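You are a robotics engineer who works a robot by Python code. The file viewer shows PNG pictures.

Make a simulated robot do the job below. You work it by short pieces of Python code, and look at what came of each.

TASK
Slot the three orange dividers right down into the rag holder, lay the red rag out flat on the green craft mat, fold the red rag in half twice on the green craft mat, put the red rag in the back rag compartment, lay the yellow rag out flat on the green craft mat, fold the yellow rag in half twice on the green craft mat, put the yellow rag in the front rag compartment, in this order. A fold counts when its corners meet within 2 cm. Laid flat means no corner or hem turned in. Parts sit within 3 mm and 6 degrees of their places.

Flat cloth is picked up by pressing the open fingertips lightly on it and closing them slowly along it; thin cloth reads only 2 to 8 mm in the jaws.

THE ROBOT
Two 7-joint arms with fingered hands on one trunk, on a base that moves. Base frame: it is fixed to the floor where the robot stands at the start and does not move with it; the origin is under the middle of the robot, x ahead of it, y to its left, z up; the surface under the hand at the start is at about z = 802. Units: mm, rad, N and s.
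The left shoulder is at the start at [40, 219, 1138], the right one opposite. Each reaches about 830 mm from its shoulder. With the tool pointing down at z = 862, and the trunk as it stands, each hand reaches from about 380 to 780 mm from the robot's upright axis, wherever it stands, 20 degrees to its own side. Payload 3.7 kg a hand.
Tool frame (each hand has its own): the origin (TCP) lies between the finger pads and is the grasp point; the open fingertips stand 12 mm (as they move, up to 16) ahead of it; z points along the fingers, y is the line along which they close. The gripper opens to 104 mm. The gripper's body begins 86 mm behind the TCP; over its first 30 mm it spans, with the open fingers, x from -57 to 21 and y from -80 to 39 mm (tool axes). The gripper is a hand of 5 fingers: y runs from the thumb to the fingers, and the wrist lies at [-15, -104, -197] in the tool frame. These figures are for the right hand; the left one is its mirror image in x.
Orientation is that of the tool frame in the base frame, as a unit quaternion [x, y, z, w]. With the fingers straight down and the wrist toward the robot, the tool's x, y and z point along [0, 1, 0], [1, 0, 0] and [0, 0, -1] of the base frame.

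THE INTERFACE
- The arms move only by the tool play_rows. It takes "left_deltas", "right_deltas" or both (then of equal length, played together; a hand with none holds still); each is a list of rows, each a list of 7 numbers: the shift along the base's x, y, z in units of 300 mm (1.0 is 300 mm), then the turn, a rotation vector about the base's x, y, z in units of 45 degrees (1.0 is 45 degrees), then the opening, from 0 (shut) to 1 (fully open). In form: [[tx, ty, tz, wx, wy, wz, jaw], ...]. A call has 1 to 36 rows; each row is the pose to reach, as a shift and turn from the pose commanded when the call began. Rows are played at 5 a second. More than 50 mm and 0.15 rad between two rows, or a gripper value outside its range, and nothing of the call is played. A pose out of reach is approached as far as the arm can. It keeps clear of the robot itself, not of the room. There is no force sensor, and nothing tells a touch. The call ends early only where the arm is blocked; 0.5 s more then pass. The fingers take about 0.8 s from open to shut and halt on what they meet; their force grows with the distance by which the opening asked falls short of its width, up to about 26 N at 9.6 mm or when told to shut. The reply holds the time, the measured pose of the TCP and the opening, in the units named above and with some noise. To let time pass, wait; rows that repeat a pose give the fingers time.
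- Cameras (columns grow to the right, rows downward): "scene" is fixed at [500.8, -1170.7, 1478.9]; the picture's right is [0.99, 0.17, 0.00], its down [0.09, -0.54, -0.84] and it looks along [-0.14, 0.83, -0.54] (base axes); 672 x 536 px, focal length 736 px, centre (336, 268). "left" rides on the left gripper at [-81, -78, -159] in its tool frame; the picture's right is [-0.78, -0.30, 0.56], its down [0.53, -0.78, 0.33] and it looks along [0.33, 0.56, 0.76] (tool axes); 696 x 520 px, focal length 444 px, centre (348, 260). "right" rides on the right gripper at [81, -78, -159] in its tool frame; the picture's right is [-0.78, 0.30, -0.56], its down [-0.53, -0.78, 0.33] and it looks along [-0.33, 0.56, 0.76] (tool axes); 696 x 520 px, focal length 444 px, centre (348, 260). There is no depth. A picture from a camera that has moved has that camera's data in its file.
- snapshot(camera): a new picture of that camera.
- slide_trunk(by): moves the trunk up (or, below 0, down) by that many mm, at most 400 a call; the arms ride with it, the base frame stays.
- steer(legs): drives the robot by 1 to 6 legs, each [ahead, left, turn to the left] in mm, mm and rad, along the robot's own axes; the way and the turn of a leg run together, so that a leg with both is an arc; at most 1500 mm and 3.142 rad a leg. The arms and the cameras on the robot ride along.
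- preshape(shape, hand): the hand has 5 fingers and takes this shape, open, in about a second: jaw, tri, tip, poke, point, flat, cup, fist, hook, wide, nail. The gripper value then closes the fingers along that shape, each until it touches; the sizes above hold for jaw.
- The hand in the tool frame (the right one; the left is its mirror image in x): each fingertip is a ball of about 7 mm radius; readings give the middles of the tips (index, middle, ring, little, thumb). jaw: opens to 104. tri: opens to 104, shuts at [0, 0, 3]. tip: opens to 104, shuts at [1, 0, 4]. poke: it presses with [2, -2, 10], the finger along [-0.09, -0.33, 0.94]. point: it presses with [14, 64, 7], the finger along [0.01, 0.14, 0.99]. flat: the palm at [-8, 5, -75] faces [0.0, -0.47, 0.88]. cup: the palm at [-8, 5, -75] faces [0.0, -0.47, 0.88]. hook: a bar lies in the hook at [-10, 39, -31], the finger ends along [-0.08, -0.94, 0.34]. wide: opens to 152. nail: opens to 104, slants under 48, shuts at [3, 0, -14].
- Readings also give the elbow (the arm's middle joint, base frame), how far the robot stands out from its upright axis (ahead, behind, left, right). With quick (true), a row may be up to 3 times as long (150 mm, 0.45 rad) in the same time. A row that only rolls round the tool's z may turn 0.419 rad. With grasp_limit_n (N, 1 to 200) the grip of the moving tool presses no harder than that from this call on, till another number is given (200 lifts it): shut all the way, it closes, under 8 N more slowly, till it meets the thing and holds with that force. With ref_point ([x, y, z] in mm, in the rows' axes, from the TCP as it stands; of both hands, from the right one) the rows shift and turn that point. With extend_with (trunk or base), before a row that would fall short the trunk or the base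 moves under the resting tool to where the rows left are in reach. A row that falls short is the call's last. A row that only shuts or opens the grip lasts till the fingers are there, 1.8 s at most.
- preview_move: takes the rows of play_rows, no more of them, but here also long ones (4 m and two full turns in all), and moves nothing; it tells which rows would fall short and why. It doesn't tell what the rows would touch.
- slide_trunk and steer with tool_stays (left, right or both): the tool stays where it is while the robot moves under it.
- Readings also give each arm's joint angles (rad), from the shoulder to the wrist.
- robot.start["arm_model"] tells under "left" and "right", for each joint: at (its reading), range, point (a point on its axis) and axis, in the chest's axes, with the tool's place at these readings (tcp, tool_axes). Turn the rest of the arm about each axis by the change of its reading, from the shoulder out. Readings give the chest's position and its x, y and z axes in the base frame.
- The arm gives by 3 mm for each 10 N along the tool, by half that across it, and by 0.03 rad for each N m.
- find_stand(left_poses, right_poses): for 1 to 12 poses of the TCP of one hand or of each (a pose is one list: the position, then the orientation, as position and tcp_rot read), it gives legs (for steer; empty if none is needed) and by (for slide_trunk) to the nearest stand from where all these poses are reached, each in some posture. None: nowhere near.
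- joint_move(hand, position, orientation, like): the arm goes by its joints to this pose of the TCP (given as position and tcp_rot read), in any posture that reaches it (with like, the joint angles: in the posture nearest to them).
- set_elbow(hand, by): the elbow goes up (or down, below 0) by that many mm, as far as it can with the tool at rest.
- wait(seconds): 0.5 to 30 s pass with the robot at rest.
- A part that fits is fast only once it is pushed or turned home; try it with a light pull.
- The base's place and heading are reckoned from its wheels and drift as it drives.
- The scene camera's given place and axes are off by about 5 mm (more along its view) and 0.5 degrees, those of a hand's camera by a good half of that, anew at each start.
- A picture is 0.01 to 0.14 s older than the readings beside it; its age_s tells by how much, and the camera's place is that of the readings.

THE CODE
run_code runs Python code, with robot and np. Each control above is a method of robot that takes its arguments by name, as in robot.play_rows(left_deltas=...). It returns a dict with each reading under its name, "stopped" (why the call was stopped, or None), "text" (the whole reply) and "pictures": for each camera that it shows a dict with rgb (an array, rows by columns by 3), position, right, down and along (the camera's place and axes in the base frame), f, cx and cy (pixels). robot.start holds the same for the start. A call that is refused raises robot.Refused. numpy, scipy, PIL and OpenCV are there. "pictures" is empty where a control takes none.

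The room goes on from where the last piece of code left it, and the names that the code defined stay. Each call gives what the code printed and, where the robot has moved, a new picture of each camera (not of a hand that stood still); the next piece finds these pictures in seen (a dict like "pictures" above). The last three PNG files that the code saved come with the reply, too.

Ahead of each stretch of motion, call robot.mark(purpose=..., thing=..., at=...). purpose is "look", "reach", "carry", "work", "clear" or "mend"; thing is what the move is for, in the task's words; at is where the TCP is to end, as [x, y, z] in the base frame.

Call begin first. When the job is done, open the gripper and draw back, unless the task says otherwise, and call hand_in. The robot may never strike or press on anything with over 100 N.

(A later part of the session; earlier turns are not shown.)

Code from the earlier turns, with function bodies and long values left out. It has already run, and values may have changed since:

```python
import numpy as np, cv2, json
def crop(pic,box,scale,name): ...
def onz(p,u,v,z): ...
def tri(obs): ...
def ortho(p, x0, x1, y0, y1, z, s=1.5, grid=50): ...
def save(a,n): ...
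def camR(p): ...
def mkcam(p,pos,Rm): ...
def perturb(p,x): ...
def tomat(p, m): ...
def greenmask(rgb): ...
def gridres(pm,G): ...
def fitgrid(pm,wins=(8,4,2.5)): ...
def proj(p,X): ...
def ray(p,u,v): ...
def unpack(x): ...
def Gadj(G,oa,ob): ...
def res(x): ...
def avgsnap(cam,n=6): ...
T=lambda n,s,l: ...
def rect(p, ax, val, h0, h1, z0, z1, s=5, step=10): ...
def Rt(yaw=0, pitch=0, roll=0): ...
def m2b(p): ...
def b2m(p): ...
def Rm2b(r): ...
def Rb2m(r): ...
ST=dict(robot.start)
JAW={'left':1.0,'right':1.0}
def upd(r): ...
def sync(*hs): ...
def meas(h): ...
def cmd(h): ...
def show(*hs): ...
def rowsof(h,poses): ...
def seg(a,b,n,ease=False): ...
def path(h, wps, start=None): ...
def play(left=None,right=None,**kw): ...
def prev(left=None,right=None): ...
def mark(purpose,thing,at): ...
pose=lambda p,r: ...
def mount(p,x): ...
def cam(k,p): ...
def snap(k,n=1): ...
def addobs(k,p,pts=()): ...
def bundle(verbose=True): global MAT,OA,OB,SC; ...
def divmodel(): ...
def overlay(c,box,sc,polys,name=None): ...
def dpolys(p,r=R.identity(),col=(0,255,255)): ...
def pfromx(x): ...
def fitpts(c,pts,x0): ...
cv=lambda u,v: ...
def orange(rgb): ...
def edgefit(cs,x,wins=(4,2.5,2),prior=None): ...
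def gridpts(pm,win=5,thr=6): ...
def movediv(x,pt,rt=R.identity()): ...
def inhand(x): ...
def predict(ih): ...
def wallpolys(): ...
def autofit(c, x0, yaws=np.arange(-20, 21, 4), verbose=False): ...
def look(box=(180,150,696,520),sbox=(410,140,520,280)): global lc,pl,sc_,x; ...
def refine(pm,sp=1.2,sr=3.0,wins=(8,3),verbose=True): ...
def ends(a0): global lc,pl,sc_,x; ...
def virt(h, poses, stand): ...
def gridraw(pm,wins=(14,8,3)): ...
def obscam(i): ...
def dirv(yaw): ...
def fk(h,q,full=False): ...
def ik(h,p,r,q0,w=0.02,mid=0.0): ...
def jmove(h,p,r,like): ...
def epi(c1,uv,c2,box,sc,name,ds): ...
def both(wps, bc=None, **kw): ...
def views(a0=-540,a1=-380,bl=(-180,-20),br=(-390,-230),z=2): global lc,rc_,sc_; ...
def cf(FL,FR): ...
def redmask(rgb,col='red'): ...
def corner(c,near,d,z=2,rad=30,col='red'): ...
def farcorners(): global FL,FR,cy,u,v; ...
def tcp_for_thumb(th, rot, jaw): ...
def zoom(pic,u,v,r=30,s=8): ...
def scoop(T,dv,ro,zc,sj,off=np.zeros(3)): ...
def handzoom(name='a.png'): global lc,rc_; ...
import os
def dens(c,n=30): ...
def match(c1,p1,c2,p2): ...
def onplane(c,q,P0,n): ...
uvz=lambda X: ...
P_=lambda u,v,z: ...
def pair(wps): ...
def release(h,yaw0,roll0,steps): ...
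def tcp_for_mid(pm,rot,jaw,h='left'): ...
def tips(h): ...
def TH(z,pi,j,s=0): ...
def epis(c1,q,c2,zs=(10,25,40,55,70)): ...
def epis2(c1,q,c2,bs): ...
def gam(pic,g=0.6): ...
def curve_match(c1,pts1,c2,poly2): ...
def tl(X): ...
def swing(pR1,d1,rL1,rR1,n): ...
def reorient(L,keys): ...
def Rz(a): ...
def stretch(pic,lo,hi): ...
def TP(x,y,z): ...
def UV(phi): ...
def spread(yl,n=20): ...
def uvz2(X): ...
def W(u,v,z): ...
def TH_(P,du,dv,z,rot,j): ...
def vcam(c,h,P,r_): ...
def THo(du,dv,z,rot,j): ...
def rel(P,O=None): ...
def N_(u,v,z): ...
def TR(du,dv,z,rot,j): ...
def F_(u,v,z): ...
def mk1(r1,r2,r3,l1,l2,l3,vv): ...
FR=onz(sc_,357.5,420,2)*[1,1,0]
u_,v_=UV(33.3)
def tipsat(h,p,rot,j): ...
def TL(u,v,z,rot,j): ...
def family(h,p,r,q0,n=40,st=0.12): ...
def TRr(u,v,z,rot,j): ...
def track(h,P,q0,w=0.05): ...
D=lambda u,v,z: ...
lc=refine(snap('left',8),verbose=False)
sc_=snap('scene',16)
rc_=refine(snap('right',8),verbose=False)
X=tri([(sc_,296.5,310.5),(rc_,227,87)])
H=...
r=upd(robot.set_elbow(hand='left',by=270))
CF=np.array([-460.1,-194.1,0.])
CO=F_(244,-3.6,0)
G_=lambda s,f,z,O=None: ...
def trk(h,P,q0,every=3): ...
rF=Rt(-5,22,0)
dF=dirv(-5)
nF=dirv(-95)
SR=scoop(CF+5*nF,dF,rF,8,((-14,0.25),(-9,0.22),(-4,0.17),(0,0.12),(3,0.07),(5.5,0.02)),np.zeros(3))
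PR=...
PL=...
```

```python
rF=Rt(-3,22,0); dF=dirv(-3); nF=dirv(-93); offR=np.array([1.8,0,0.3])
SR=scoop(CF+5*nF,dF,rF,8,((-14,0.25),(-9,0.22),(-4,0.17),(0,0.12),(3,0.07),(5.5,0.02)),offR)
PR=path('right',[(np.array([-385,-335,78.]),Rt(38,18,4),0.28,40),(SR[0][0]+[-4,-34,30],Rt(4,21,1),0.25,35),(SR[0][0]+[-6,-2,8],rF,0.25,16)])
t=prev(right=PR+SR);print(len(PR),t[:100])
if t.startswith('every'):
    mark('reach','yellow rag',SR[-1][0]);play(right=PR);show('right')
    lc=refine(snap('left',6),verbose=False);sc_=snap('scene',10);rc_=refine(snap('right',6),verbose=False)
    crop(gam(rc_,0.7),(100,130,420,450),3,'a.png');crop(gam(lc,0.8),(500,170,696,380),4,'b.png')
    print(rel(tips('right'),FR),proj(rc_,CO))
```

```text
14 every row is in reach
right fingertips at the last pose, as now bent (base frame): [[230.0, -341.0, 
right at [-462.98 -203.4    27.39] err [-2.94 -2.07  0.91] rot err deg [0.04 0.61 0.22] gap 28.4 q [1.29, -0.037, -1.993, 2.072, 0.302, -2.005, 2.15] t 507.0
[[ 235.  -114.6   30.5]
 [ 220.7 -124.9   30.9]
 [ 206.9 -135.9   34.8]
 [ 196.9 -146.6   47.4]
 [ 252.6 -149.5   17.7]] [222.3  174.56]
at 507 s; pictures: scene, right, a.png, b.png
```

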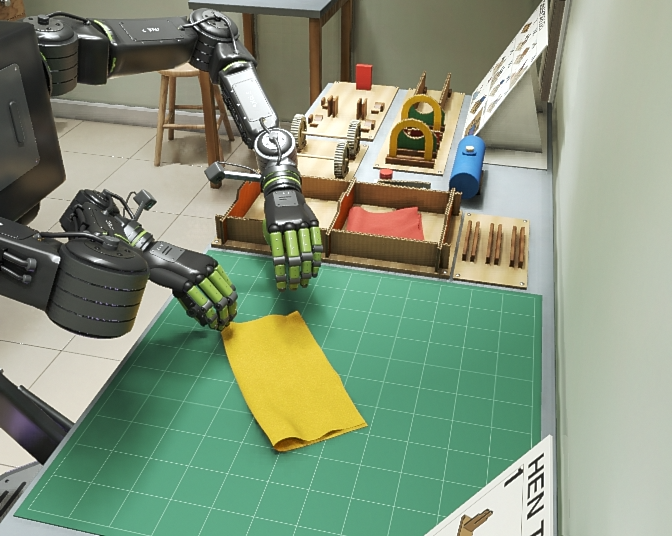

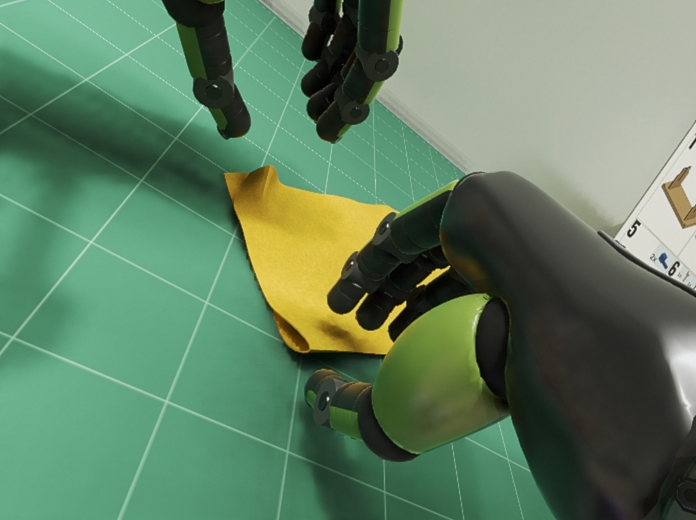

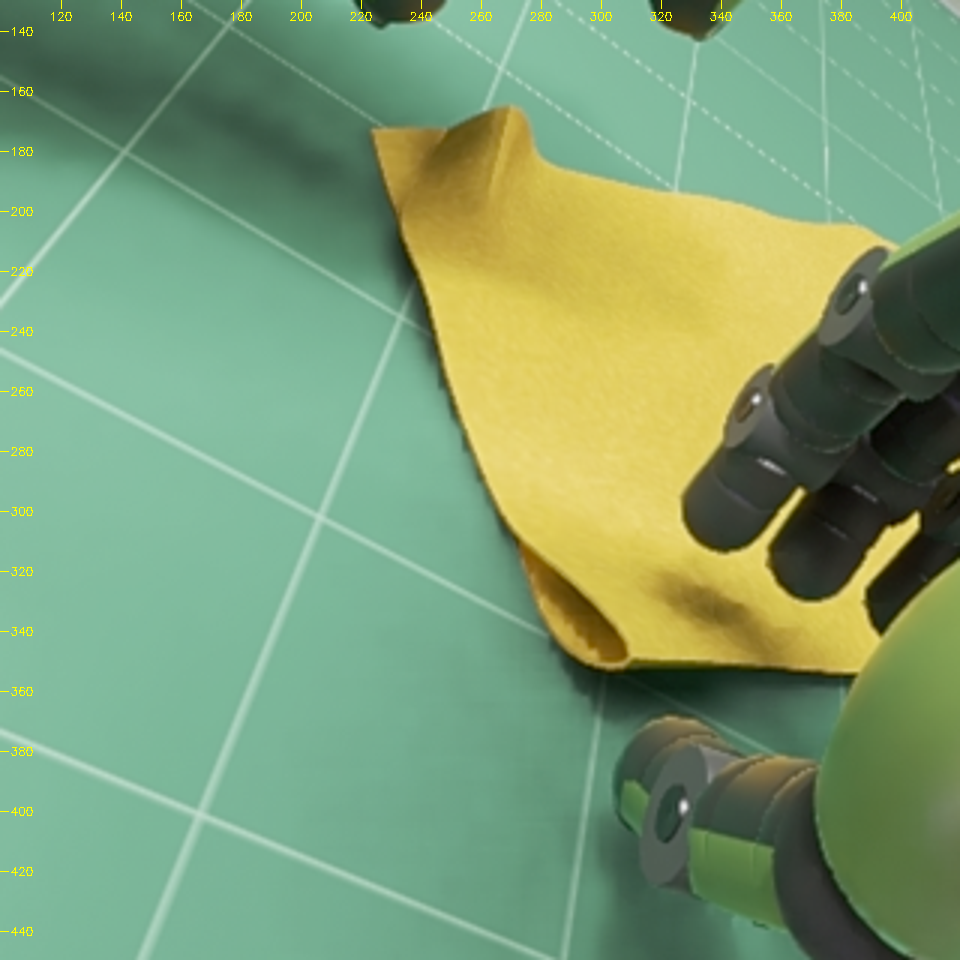

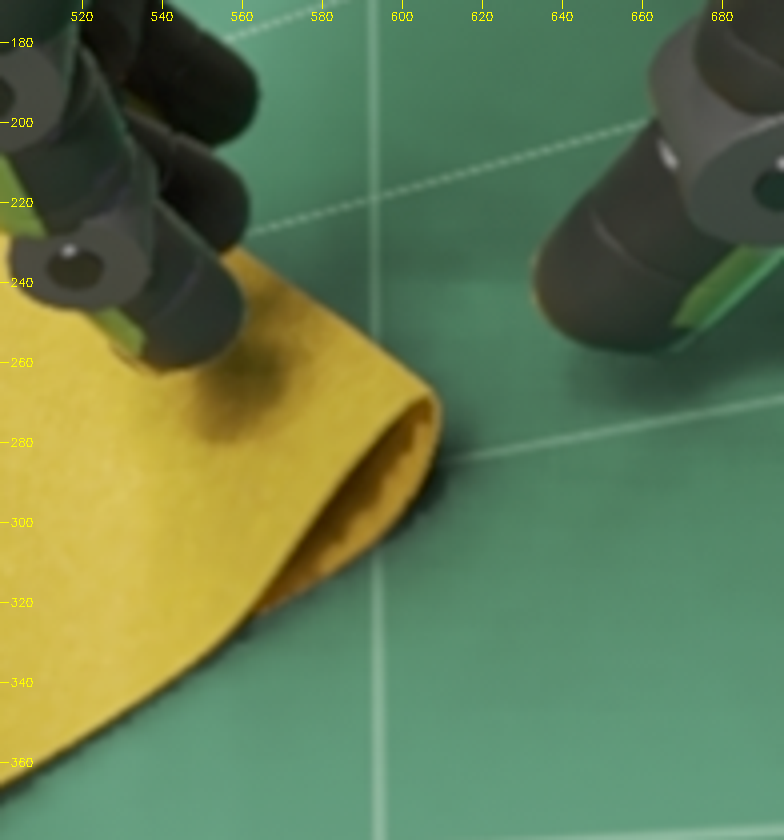

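```python
rc_=refine(snap('right',10),verbose=False)
X=tri([(sc_,296.5,310.5),(rc_,270.5,165)]);print('peak',rel(X[0],FR),X[1])
print('top corner',rel(onz(rc_,248,172.5,3.5),FR),'BL',rel(onz(rc_,223.5,172.5,1.5),FR),'foot R',rel(onz(rc_,281,184,3.5),FR),'ridge end',rel(onz(rc_,262,202,6),FR),'hem',rel([onz(rc_,*q,3.5) for q in ((240,186),(233,200))],FR))
X=tri([(lc,608,268),(rc_,309,349.5)]);print('fold tip',X[0],rel(X[0],FR),X[1]);CF2=X[0]
save(zoom(gam(rc_,0.7),255,185,38,13),'a.png');os.remove('t.png');print(b2m(np.array(ST['right_elbow'])))
```

```text
peak [225.9 -10.9  21. ] [0.2, 0.2]
top corner [226.9   0.    3.5] BL [244.   -3.4   1.5] foot R [202.3  -2.8   3.5] ridge end [228.4 -26.9   6. ] hem [[237.6 -14.3   3.5]
 [246.7 -27.5   3.5]]
fold tip [-460.1 -194.1   15.3] [ 247.7 -126.6   15.3] [0.0, 0.0]
[-479.35 -449.87  242.19]
at 507 s; pictures: a.png
```

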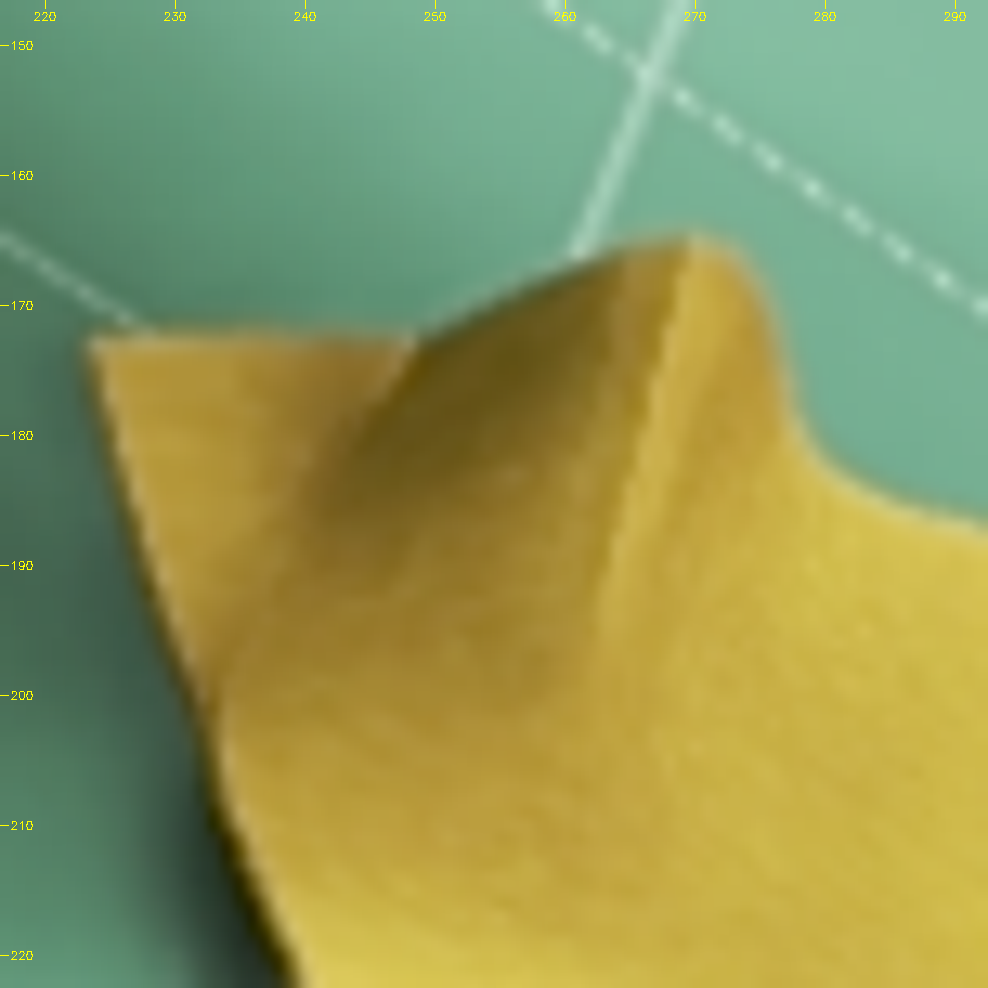

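```python
def tcp_for_index(pi_,rot,jaw,h='left'): return np.array(pi_,float)-rot.apply([-6 if h=='left' else 6,7+52*jaw,3.7])
offL=np.array([1.8,-1.2,0.0])
def IL(u,v,z,rot,j): return (tcp_for_index(F_(u,v,z),rot,j)+offL,rot,j)
rI=Rt(-41,-4,2)
L=path('left',[(np.array([-368,-128,58.]),Rt(-42,24,-2),0.35,12),(*IL(214,2,32,rI,0.4),12),(*IL(215,1,20,rI,0.4),8)])
trk('left',L,ST['left_joint angles'],2)
for p,r_,j in L[::2]: print(tipsat('left',p,r_,j)[:,2].round())
t=prev(left=L);print(len(L),t[:100])
if t.startswith('every'):
    mark('mend','yellow rag',L[-1][0]);play(left=L);show('left');print('elbow',b2m(np.array(ST['left_elbow'])))
    lc=refine(snap('left',6),verbose=False);sc_=snap('scene',10);rc_=refine(snap('right',6),verbose=False)
    crop(gam(rc_,0.7),(200,110,340,230),7,'a.png');crop(gam(lc,0.7),(290,220,450,360),6,'b.png')
    print(rel(tips('left'),FR))
```

```text
0 [ 1.45  1.11 -1.96  1.99 -0.5   0.08  1.8 ] 0.0 [-617.  239.  310.]
   2 [ 1.66  1.06 -2.23  2.1  -0.35 -0.21  1.79] 0.0 [-605.  233.  340.]
   4 [ 1.89  0.89 -2.45  2.12 -0.06 -0.37  1.75] 0.0 [-570.  201.  388.]
   6 [ 2.03  0.63 -2.57  2.02  0.54 -0.33  1.44] 0.0 [-531.  141.  439.]
   8 [ 2.02  0.54 -2.55  1.94  0.94 -0.36  1.12] 0.0 [-517.  116.  443.]
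   9 [ 2.    0.55 -2.54  1.94  0.92 -0.37  1.13] 0.0 [-515.  118.  436.]
[67. 66. 70. 82. 46.]
[66. 65. 68. 81. 45.]
[57. 57. 60. 74. 43.]
[41. 40. 45. 60. 39.]
[26. 26. 31. 46. 31.]
10 every row is in reach
left fingertips at the last pose, as now bent (base frame): [[318.0, -300.0, 8
left at [-351.99 -127.21   26.09] err [-1.45  2.92  0.26] rot err deg [ 0.18 -0.07  0.26] gap 41.1 q [1.981, 0.592, -2.505, 1.958, 0.923, -0.403, 1.082] t 509.6
elbow [-520.32  125.97  429.99]
[[216.1   2.3  19.8]
 [221.5  18.3  20.6]
 [225.5  35.2  24.4]
 [226.   49.1  37.5]
 [272.3  -5.9  24.8]]
at 510 s; pictures: scene, left, a.png, b.png
```

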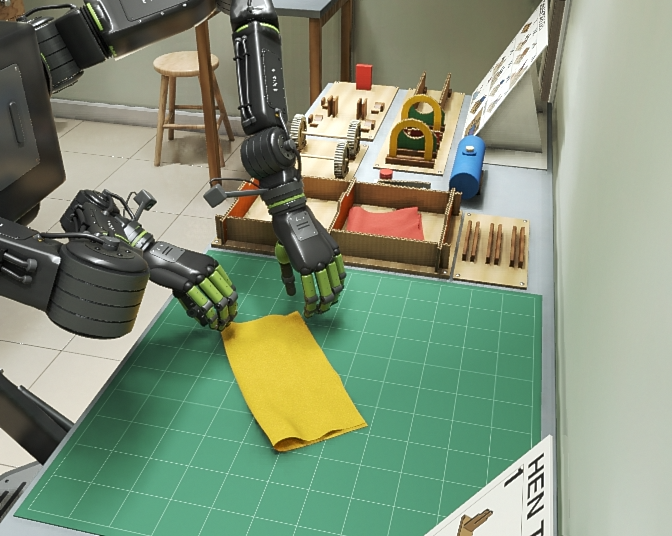

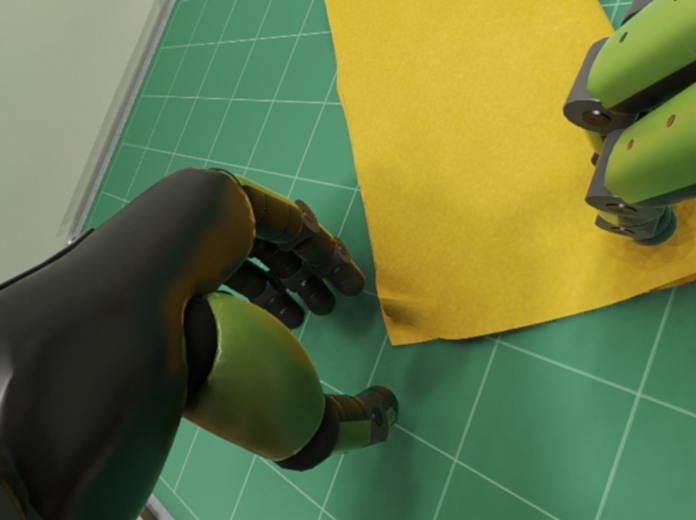

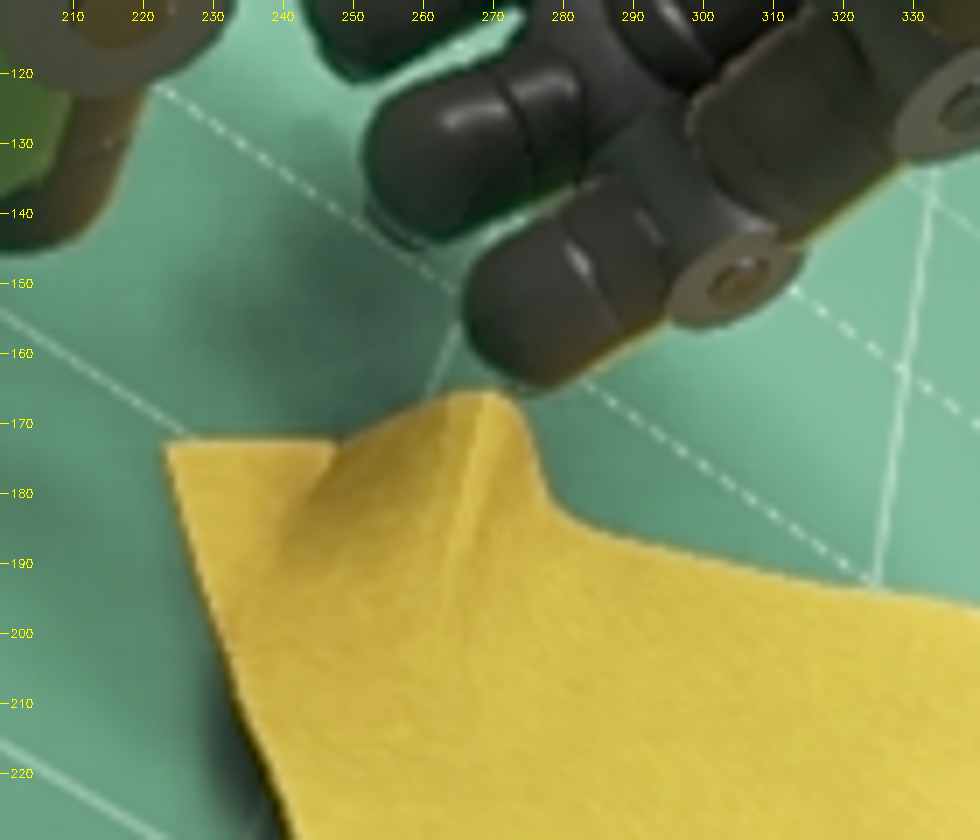

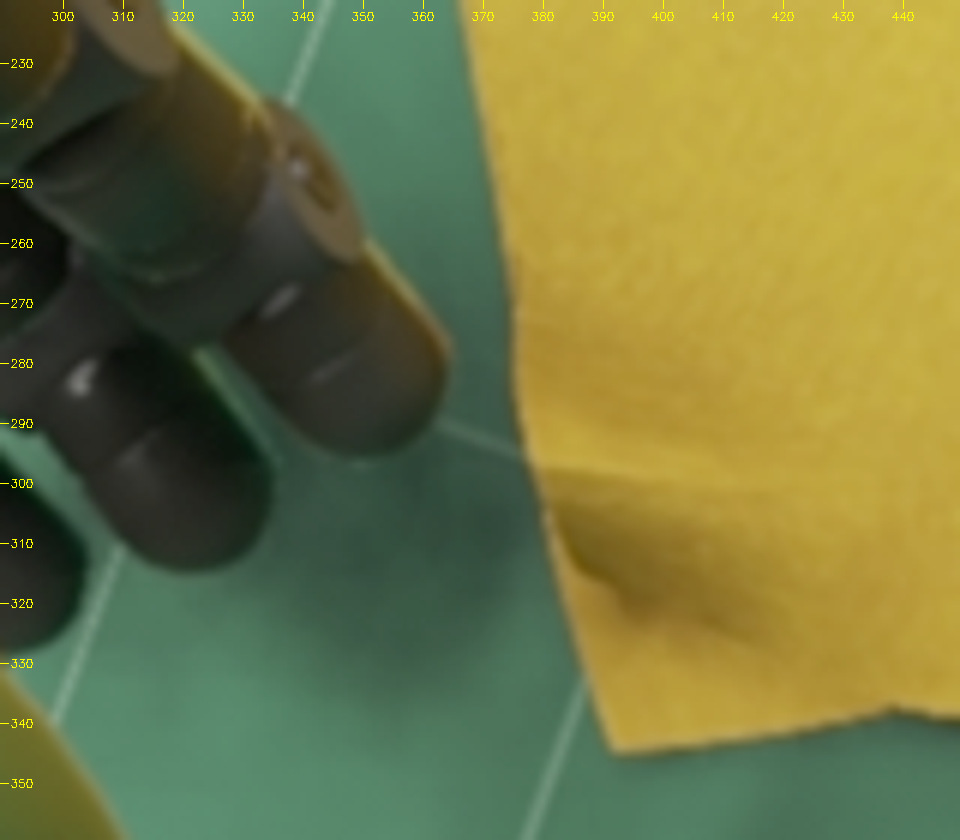

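```python
X=tri([(lc,386,314.5),(rc_,247.5,173)]);print('corner',rel(X[0],FR),X[1])
H=curve_match(rc_,[(252,170.5),(258,167.5),(264,166),(270,165.5),(274,168),(276.5,175),(279,182),(287,186),(300,188)],lc,[(386,314.5),(382,306),(378.5,298),(376,288),(375,275),(373.5,258),(370,238),(366,220)]);print(rel(H,FR))
H=curve_match(rc_,[(244,179),(240,186),(236,194)],lc,[(386,314.5),(393,319),(404,323),(420,330),(438,338)]);print(rel(H,FR))
```

```text
corner [231.2  -5.7   7.5] [0.3, 0.3]
(252, 170.5) [-353.2 -142.    12.5] [386.  314.5] 0.0
(258, 167.5) [-354.3 -143.6   17. ] [384.1 310.4] 0.0
(264, 166) [-352.8 -146.    19.2] [380.8 303.2] 0.0
(270, 165.5) [-350.8 -148.8   20.7] [377.8 295.2] 0.0
(274, 168) [-347.1 -152.1   18.8] [375.9 286.7] 0.0
(276.5, 175) [-340.  -156.9   12. ] [375.1 275.9] 0.0
(279, 182) [-332.1 -162.2    4.4] [374.1 265. ] 0.0
(287, 186) [-326.1 -169.1    1.9] [372.2 250.4] 0.0
(300, 188) [-320.6 -177.9    3.3] [368.5 231.2] 0.0
[[232.6  -8.7  12.5]
 [231.8 -10.5  17. ]
 [229.  -10.5  19.2]
 [225.6 -10.4  20.7]
 [220.8  -9.1  18.8]
 [212.9  -5.8  12. ]
 [204.1  -2.1   4.4]
 [195.   -0.9   1.9]
 [184.7  -1.1   3.3]]
(244, 179) [-354.2 -141.1    5.3] [394.9 319.7] 0.0
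(240, 186) [-358.6 -141.2    2.5] [405.7 323.7] 0.0
(236, 194) [-368.6 -140.9    2.9] [423.7 331.7] 0.0
[[233.9  -9.    5.3]
 [236.2 -12.8   2.5]
 [241.9 -20.9   2.9]]
at 510 s; pictures: none, as the robot has not moved
```

```python
offL=np.array([1.5,-2.2,0.2])
L=path('left',[(*IL(221,1,10.8,rI,0.4),6),(*IL(224,-5.5,10.4,rI,0.4),4),(*IL(240,-7,11,rI,0.4),4),(*IL(250,-5,15,rI,0.4),5),(*IL(253,3,27,rI,0.4),8)])
mark('mend','yellow rag',L[-1][0]);play(left=L);show('left')
lc=refine(snap('left',6),verbose=False);sc_=snap('scene',10);rc_=refine(snap('right',6),verbose=False)
crop(gam(rc_,0.7),(200,110,340,230),7,'a.png');crop(gam(lc,0.7),(320,190,480,330),6,'b.png')
print(rel(tips('left'),FR))
```

```text
left at [-370.69  -98.1    32.49] err [-0.66  0.16 -0.54] rot err deg [ 0.27 -0.02  0.11] gap 41.1 q [1.773, 0.885, -2.187, 2.035, 1.035, -0.632, 0.712] t 512.9
[[250.8   2.6  26.1]
 [256.1  18.6  27. ]
 [260.   35.5  30.8]
 [260.3  49.4  43.9]
 [306.9  -5.4  31.2]]
at 513 s; pictures: scene, left, a.png, b.png
```

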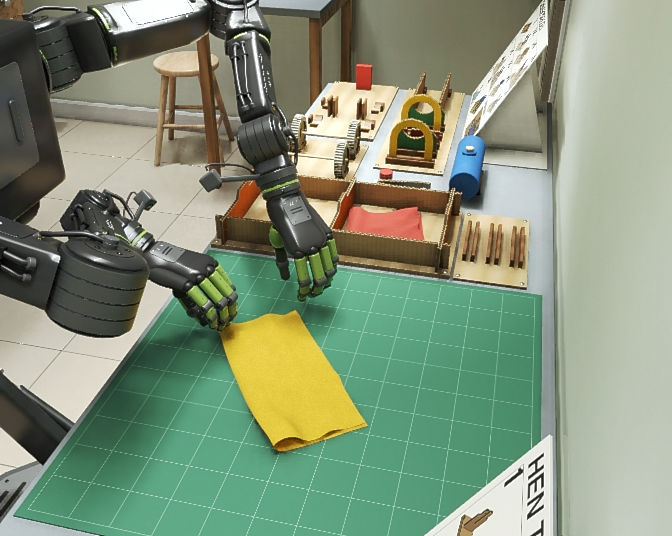

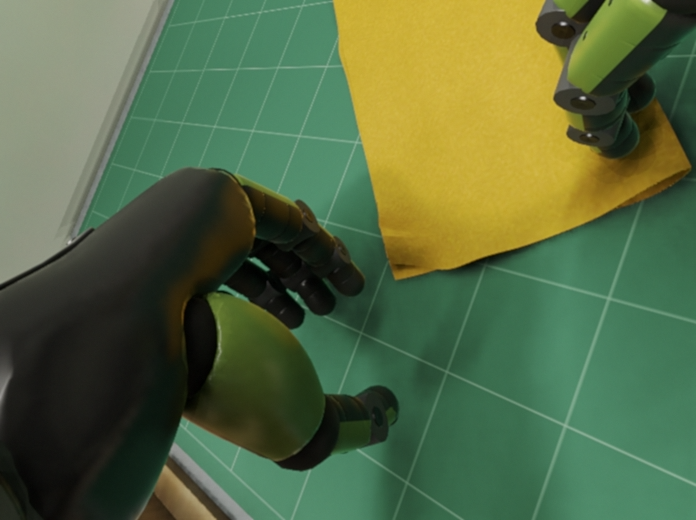

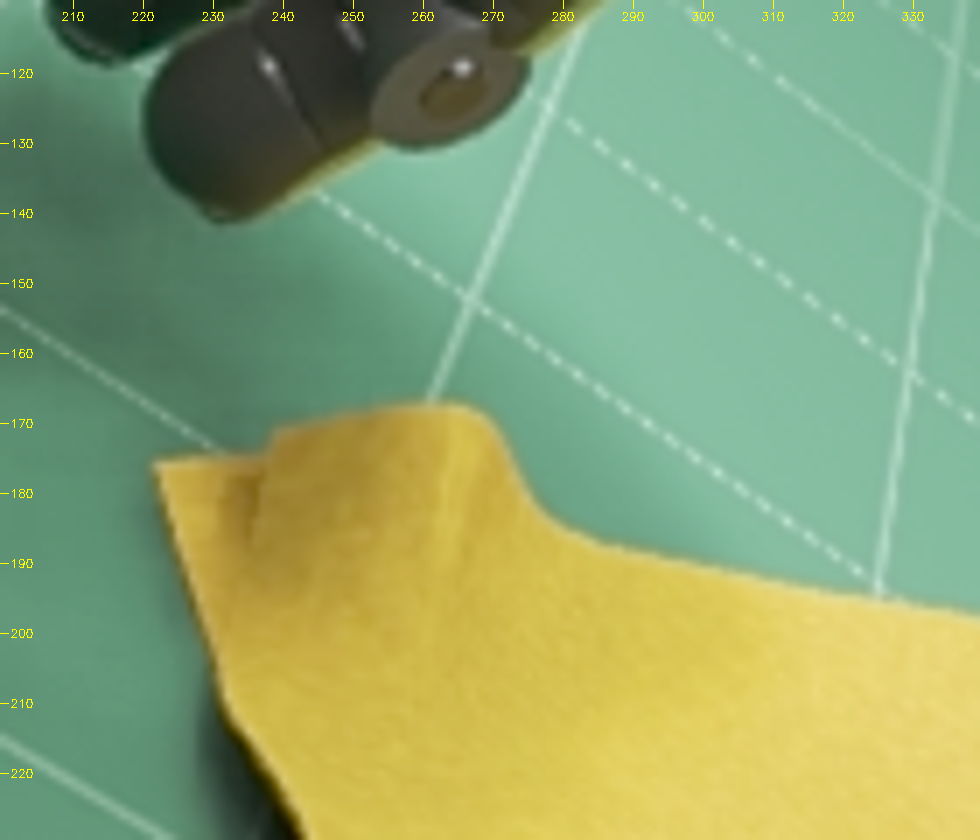

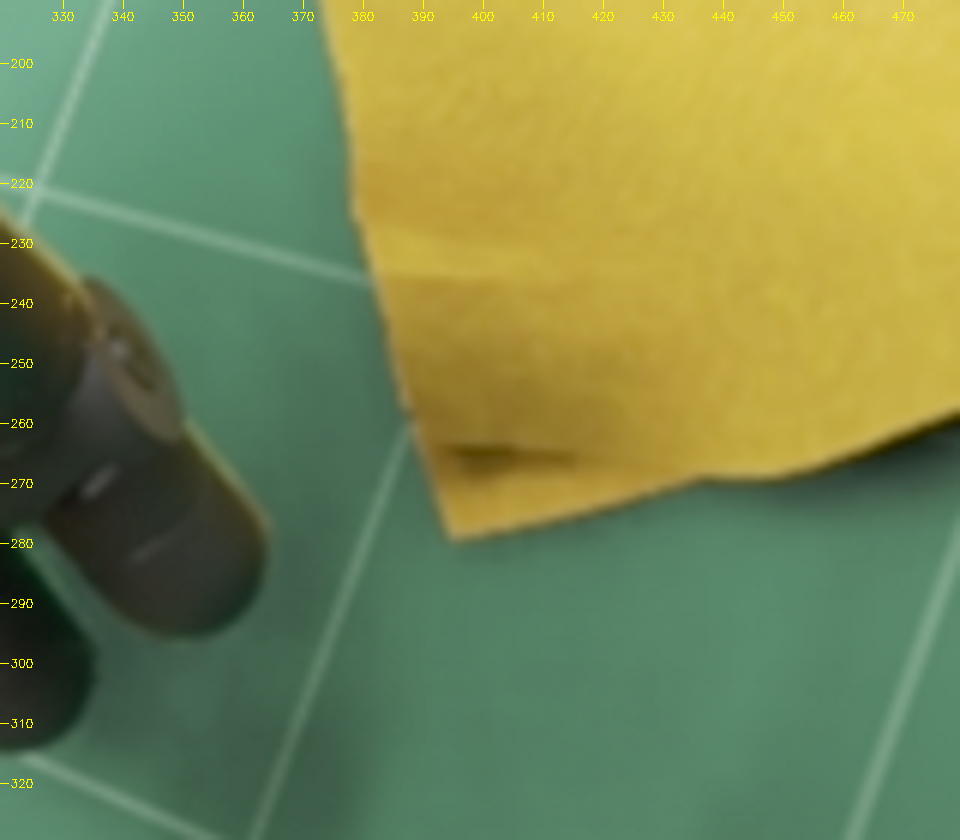

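```python
X=tri([(lc,390,263),(rc_,238.5,171)]);print('TL',rel(X[0],FR),X[1],'BL',rel(onz(lc,394.5,279.5,1.5),FR))
X=tri([(lc,690,167),(rc_,309,349.5)]);print('fold tip',X[0],rel(X[0],FR),X[1])
CO=onz(lc,394.5,279.5,1.5);CO[2]=0
offR=np.array([2.6,1.5,-0.3])
SR=scoop(CF+5*nF,dF,rF,8,((-14,0.25),(-9,0.22),(-4,0.17),(0,0.12),(3,0.07),(5.5,0.02)),offR)
PR=[(SR[0][0]+[-3,-1,3],rF,0.25)]+SR; l=(SR[-1][0]+1.5*dF+[0,0,0.5],rF,0.0); PR+=[l]*2
t=prev(right=PR);print(t[:60])
if t.startswith('every') and np.linalg.norm(X[0][:2]-CF[:2])<3:
    mark('reach','yellow rag',l[0]);play(right=PR,grasp_limit_n=9);show('right')
    lc=refine(snap('left',6),verbose=False);sc_=snap('scene',10);rc_=refine(snap('right',6),verbose=False)
    crop(gam(rc_,0.7),(220,260,420,420),5,'a.png');crop(gam(lc,0.7),(560,80,696,240),6,'b.png')
    print(rel(tips('right'),FR),ST['right_fingertips'])
```

```text
TL [240.6  -9.    9.7] [0.1, 0.1] BL [246.2  -6.1   1.5]
fold tip [-461.4 -194.5   17. ] [ 248.1 -127.9   17. ] [1.5, 1.5]
every row is in reach
right fingertips at the last pose, as 
right at [-444.76 -198.84   17.39] err [-1.43 -0.49  3.49] rot err deg [0.12 0.53 0.23] gap 0.0 q [1.25, -0.012, -1.979, 2.002, 0.243, -1.939, 2.094] t 515.2
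[[ 235.9 -107.9   14.4]
 [ 223.1 -118.6   13.9]
 [ 213.  -133.5   15.9]
 [ 203.1 -143.2   29.6]
 [ 239.7 -122.2   10.4]] [[5.5, 5.0, 5.2], [-11.2, 3.8, 5.2], [-28.1, -1.2, 1.1], [-41.8, 2.0, -12.4], [0.1, -9.3, 3.9]]
at 515 s; pictures: scene, right, a.png, b.png
```

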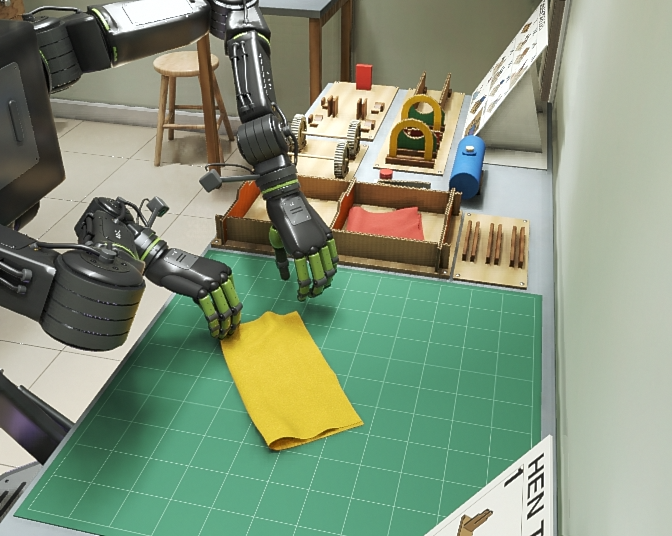

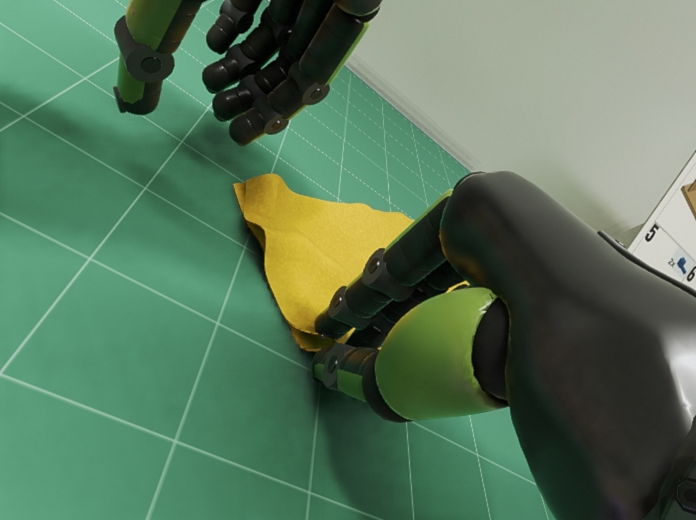

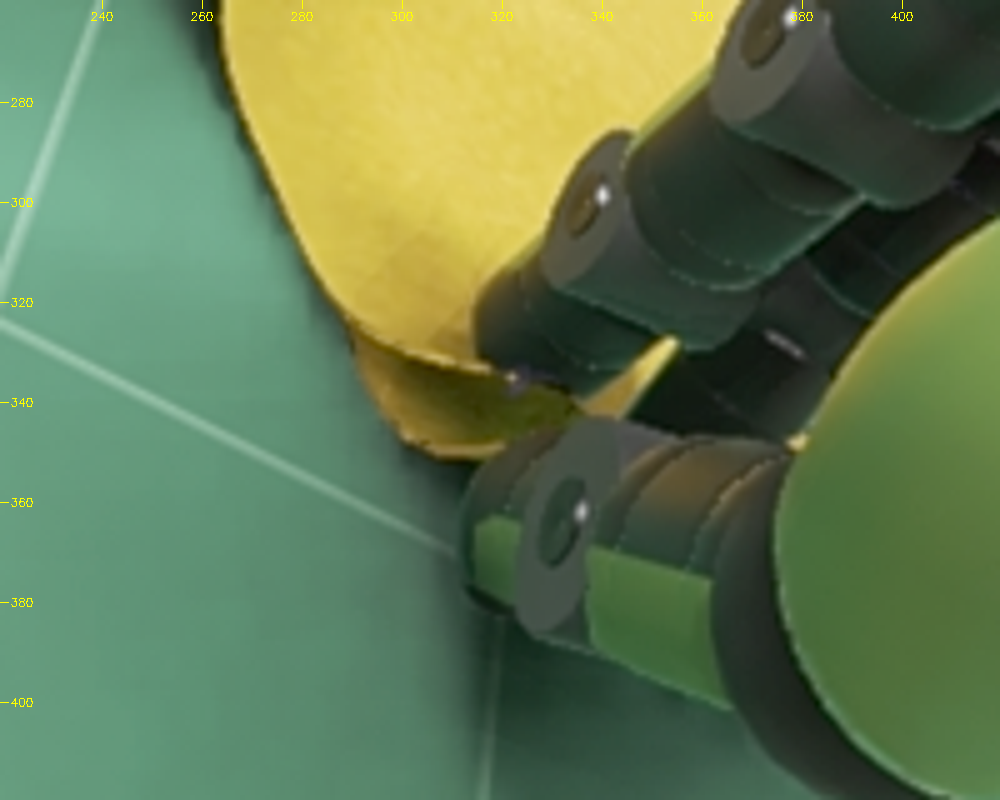

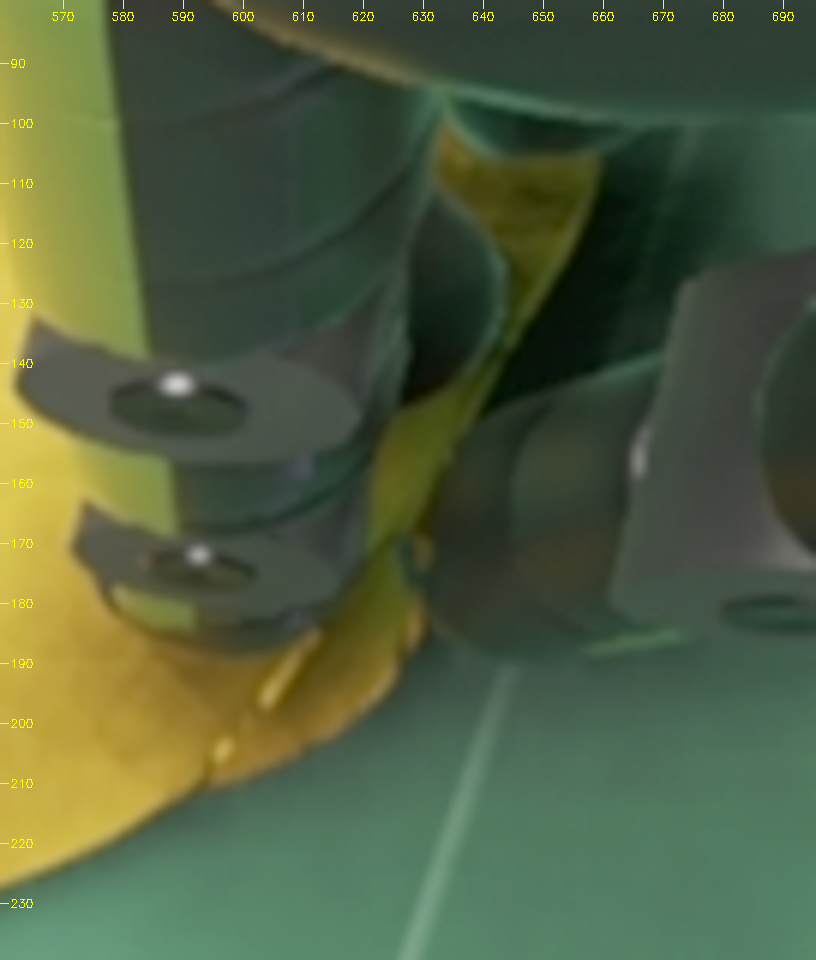

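```python
X=tri([(lc,*np.array([394.5,279.5])),(rc_,233,184)]);print('BL?',rel(X[0],FR),X[1],rel(onz(rc_,233,184,1.5),FR))
CO=onz(rc_,233,184,1.5);CO[2]=0
offL=np.array([1.5,-1.0,0.3])
def GL(s,f,z,rot,j): return (tcp_for_thumb(G_(s,f,z),rot,j)+offL,rot,j)
p0=cmd('right')[0]; gR=G_(93,26,90); rG=Rt(-3,20,0)
PR=seg((p0,rF,0.0),(p0+[2,0,16],rF,0.0),2)+seg((p0+[2,0,16],rF,0.0),(gR,rG,0.0),6)
PL=seg((*cmd('left'),JAW['left']),GL(40,-27,19,Rt(-42,22,-9),0.3),8)
t=prev(left=PL,right=PR);print(gR,t[:300])
if t.startswith('every'):
    mark('work','yellow rag',gR);play(left=PL,right=PR);show()
    lc=refine(snap('left',6),verbose=False);sc_=snap('scene',10);rc_=refine(snap('right',6),verbose=False)
    crop(gam(rc_,0.7),(200,170,420,440),3.5,'a.png');crop(gam(lc,0.7),(300,150,620,420),3.2,'b.png');crop(gam(sc_,0.8),(200,260,390,460),4.5,'c.png')
```

```text
BL? [245.5  -6.7   0.8] [1.0, 1.0] [245.4  -8.1   1.5]
[-423.26 -203.76   90.  ] every row is in reach
left fingertips at the last pose, as now bent (base frame): [[279.0, -316.0, 841.0], [292.0, -304.0, 838.0], [305.0, -293.0, 839.0], [315.0, -280.0, 850.0], [248.0, -273.0, 820.0]]
right fingertips at the last pose, as now bent (base frame): [[236.0, -344.0, 891.0], [233.0, -36
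left at [-391.68 -143.78   29.89] err [-0.95  1.32 -0.54] rot err deg [0.23 0.12 0.37] gap 32.2 q [1.208, 1.117, -1.77, 2.114, 0.339, -0.276, 1.07] t 517.7
right at [-424.5  -205.77   91.89] err [-1.23 -2.01  1.89] rot err deg [-0.43  0.42  0.32] gap 0.0 q [1.363, 0.059, -1.768, 2.098, 0.396, -1.97, 1.944] t 517.7
at 519 s; pictures: scene, right, left, a.png, b.png, c.png
```

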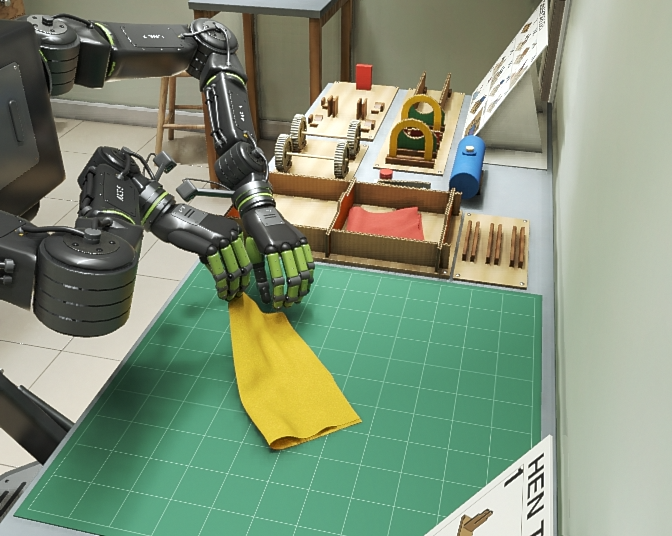

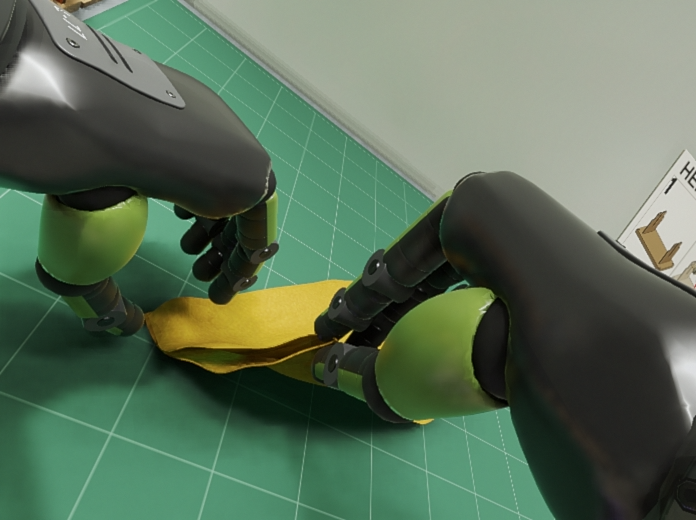

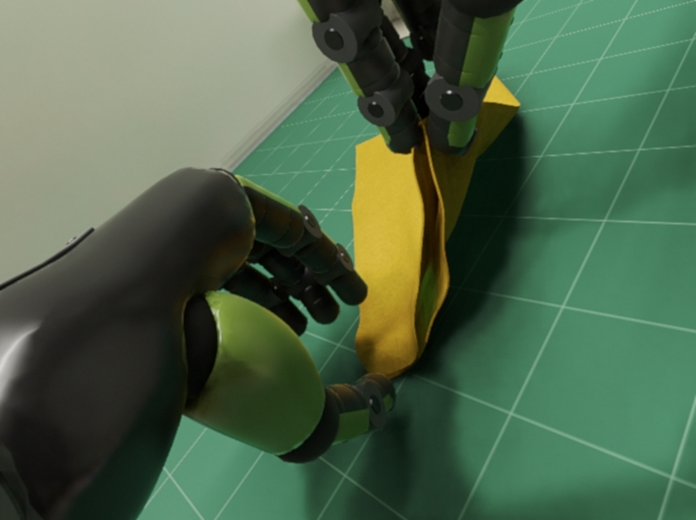

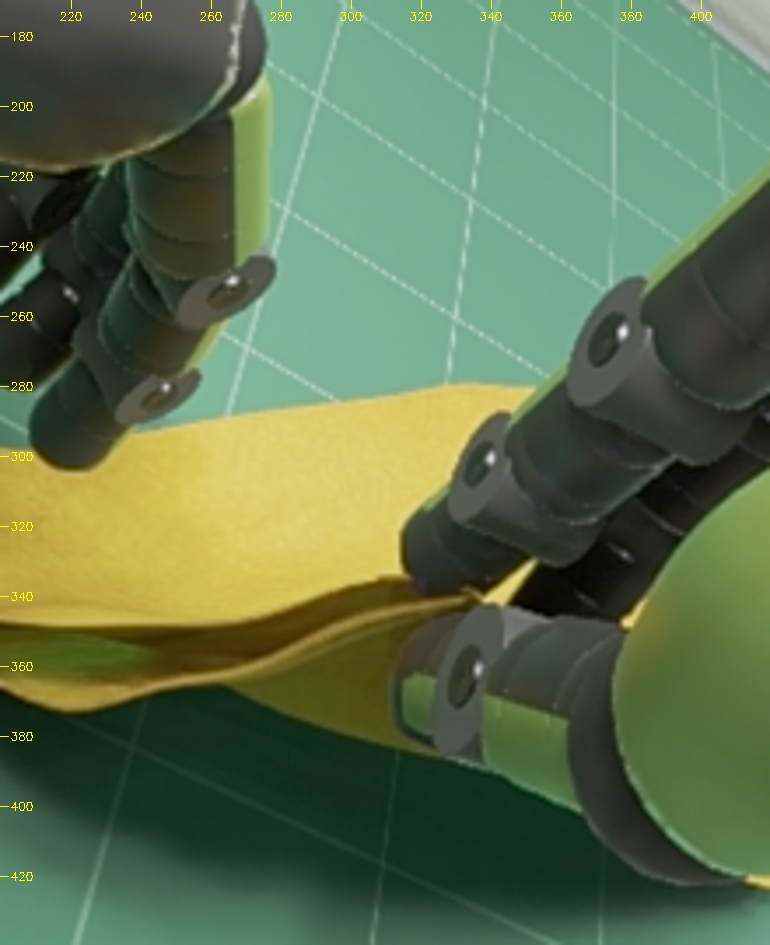

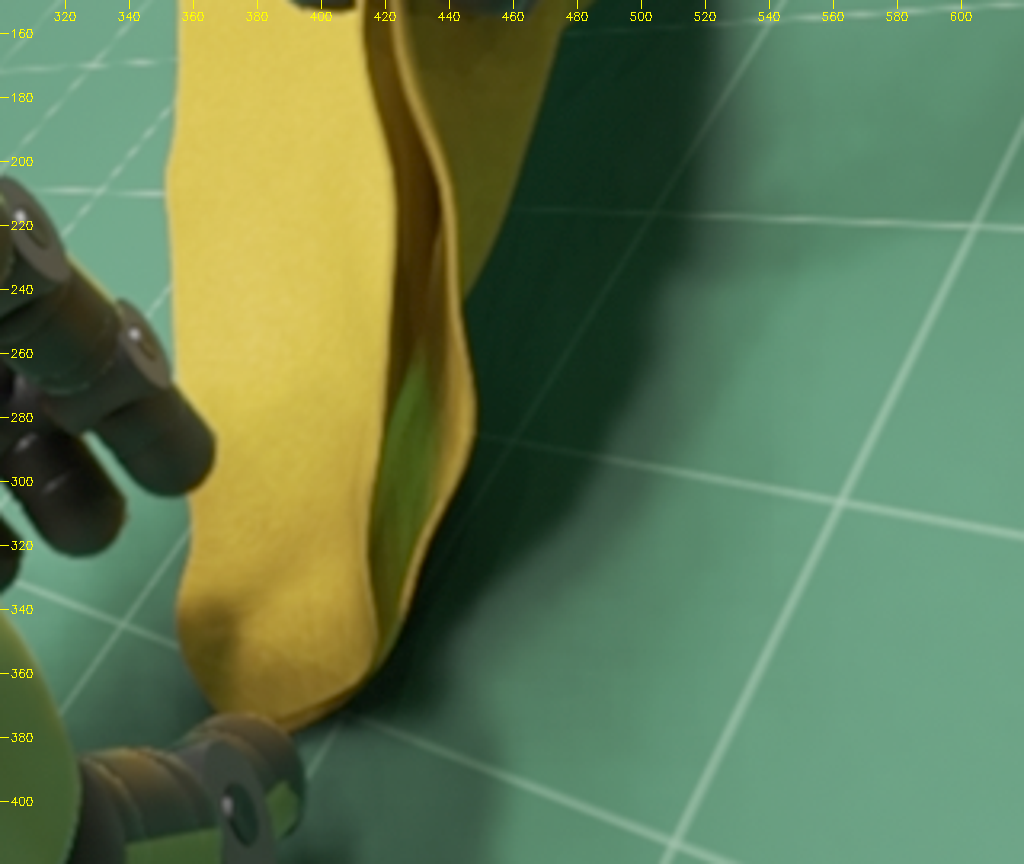

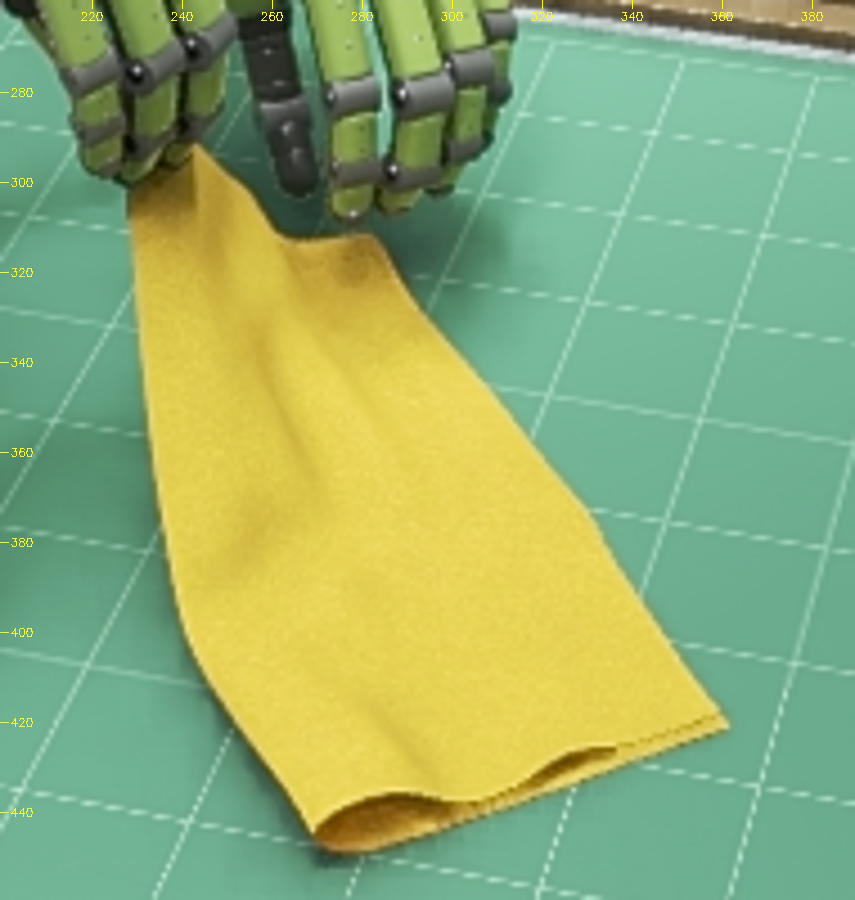

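```python
def sf(P,O=None):
    O=CO if O is None else O;P=np.array(P)-O;return np.stack([-P@v_,-P@u_,P[...,2]],-1).round(1)
A=np.hstack([zoom(gam(rc_,0.6),190,340,60,7),zoom(gam(lc,0.6),405,335,60,7)]);os.remove('t.png');save(A,'a.png')
print('left tips',sf(tips('left')),'right',sf(meas('right')[0]))
```

```text
left tips [[ 33.8  17.3  35.2]
 [ 18.   12.5  33.8]
 [  0.7   8.5  34.3]
 [-14.    3.   44.5]
 [ 38.9 -27.1  17.8]] right [95.1 27.  91.9]
at 519 s; pictures: a.png
```

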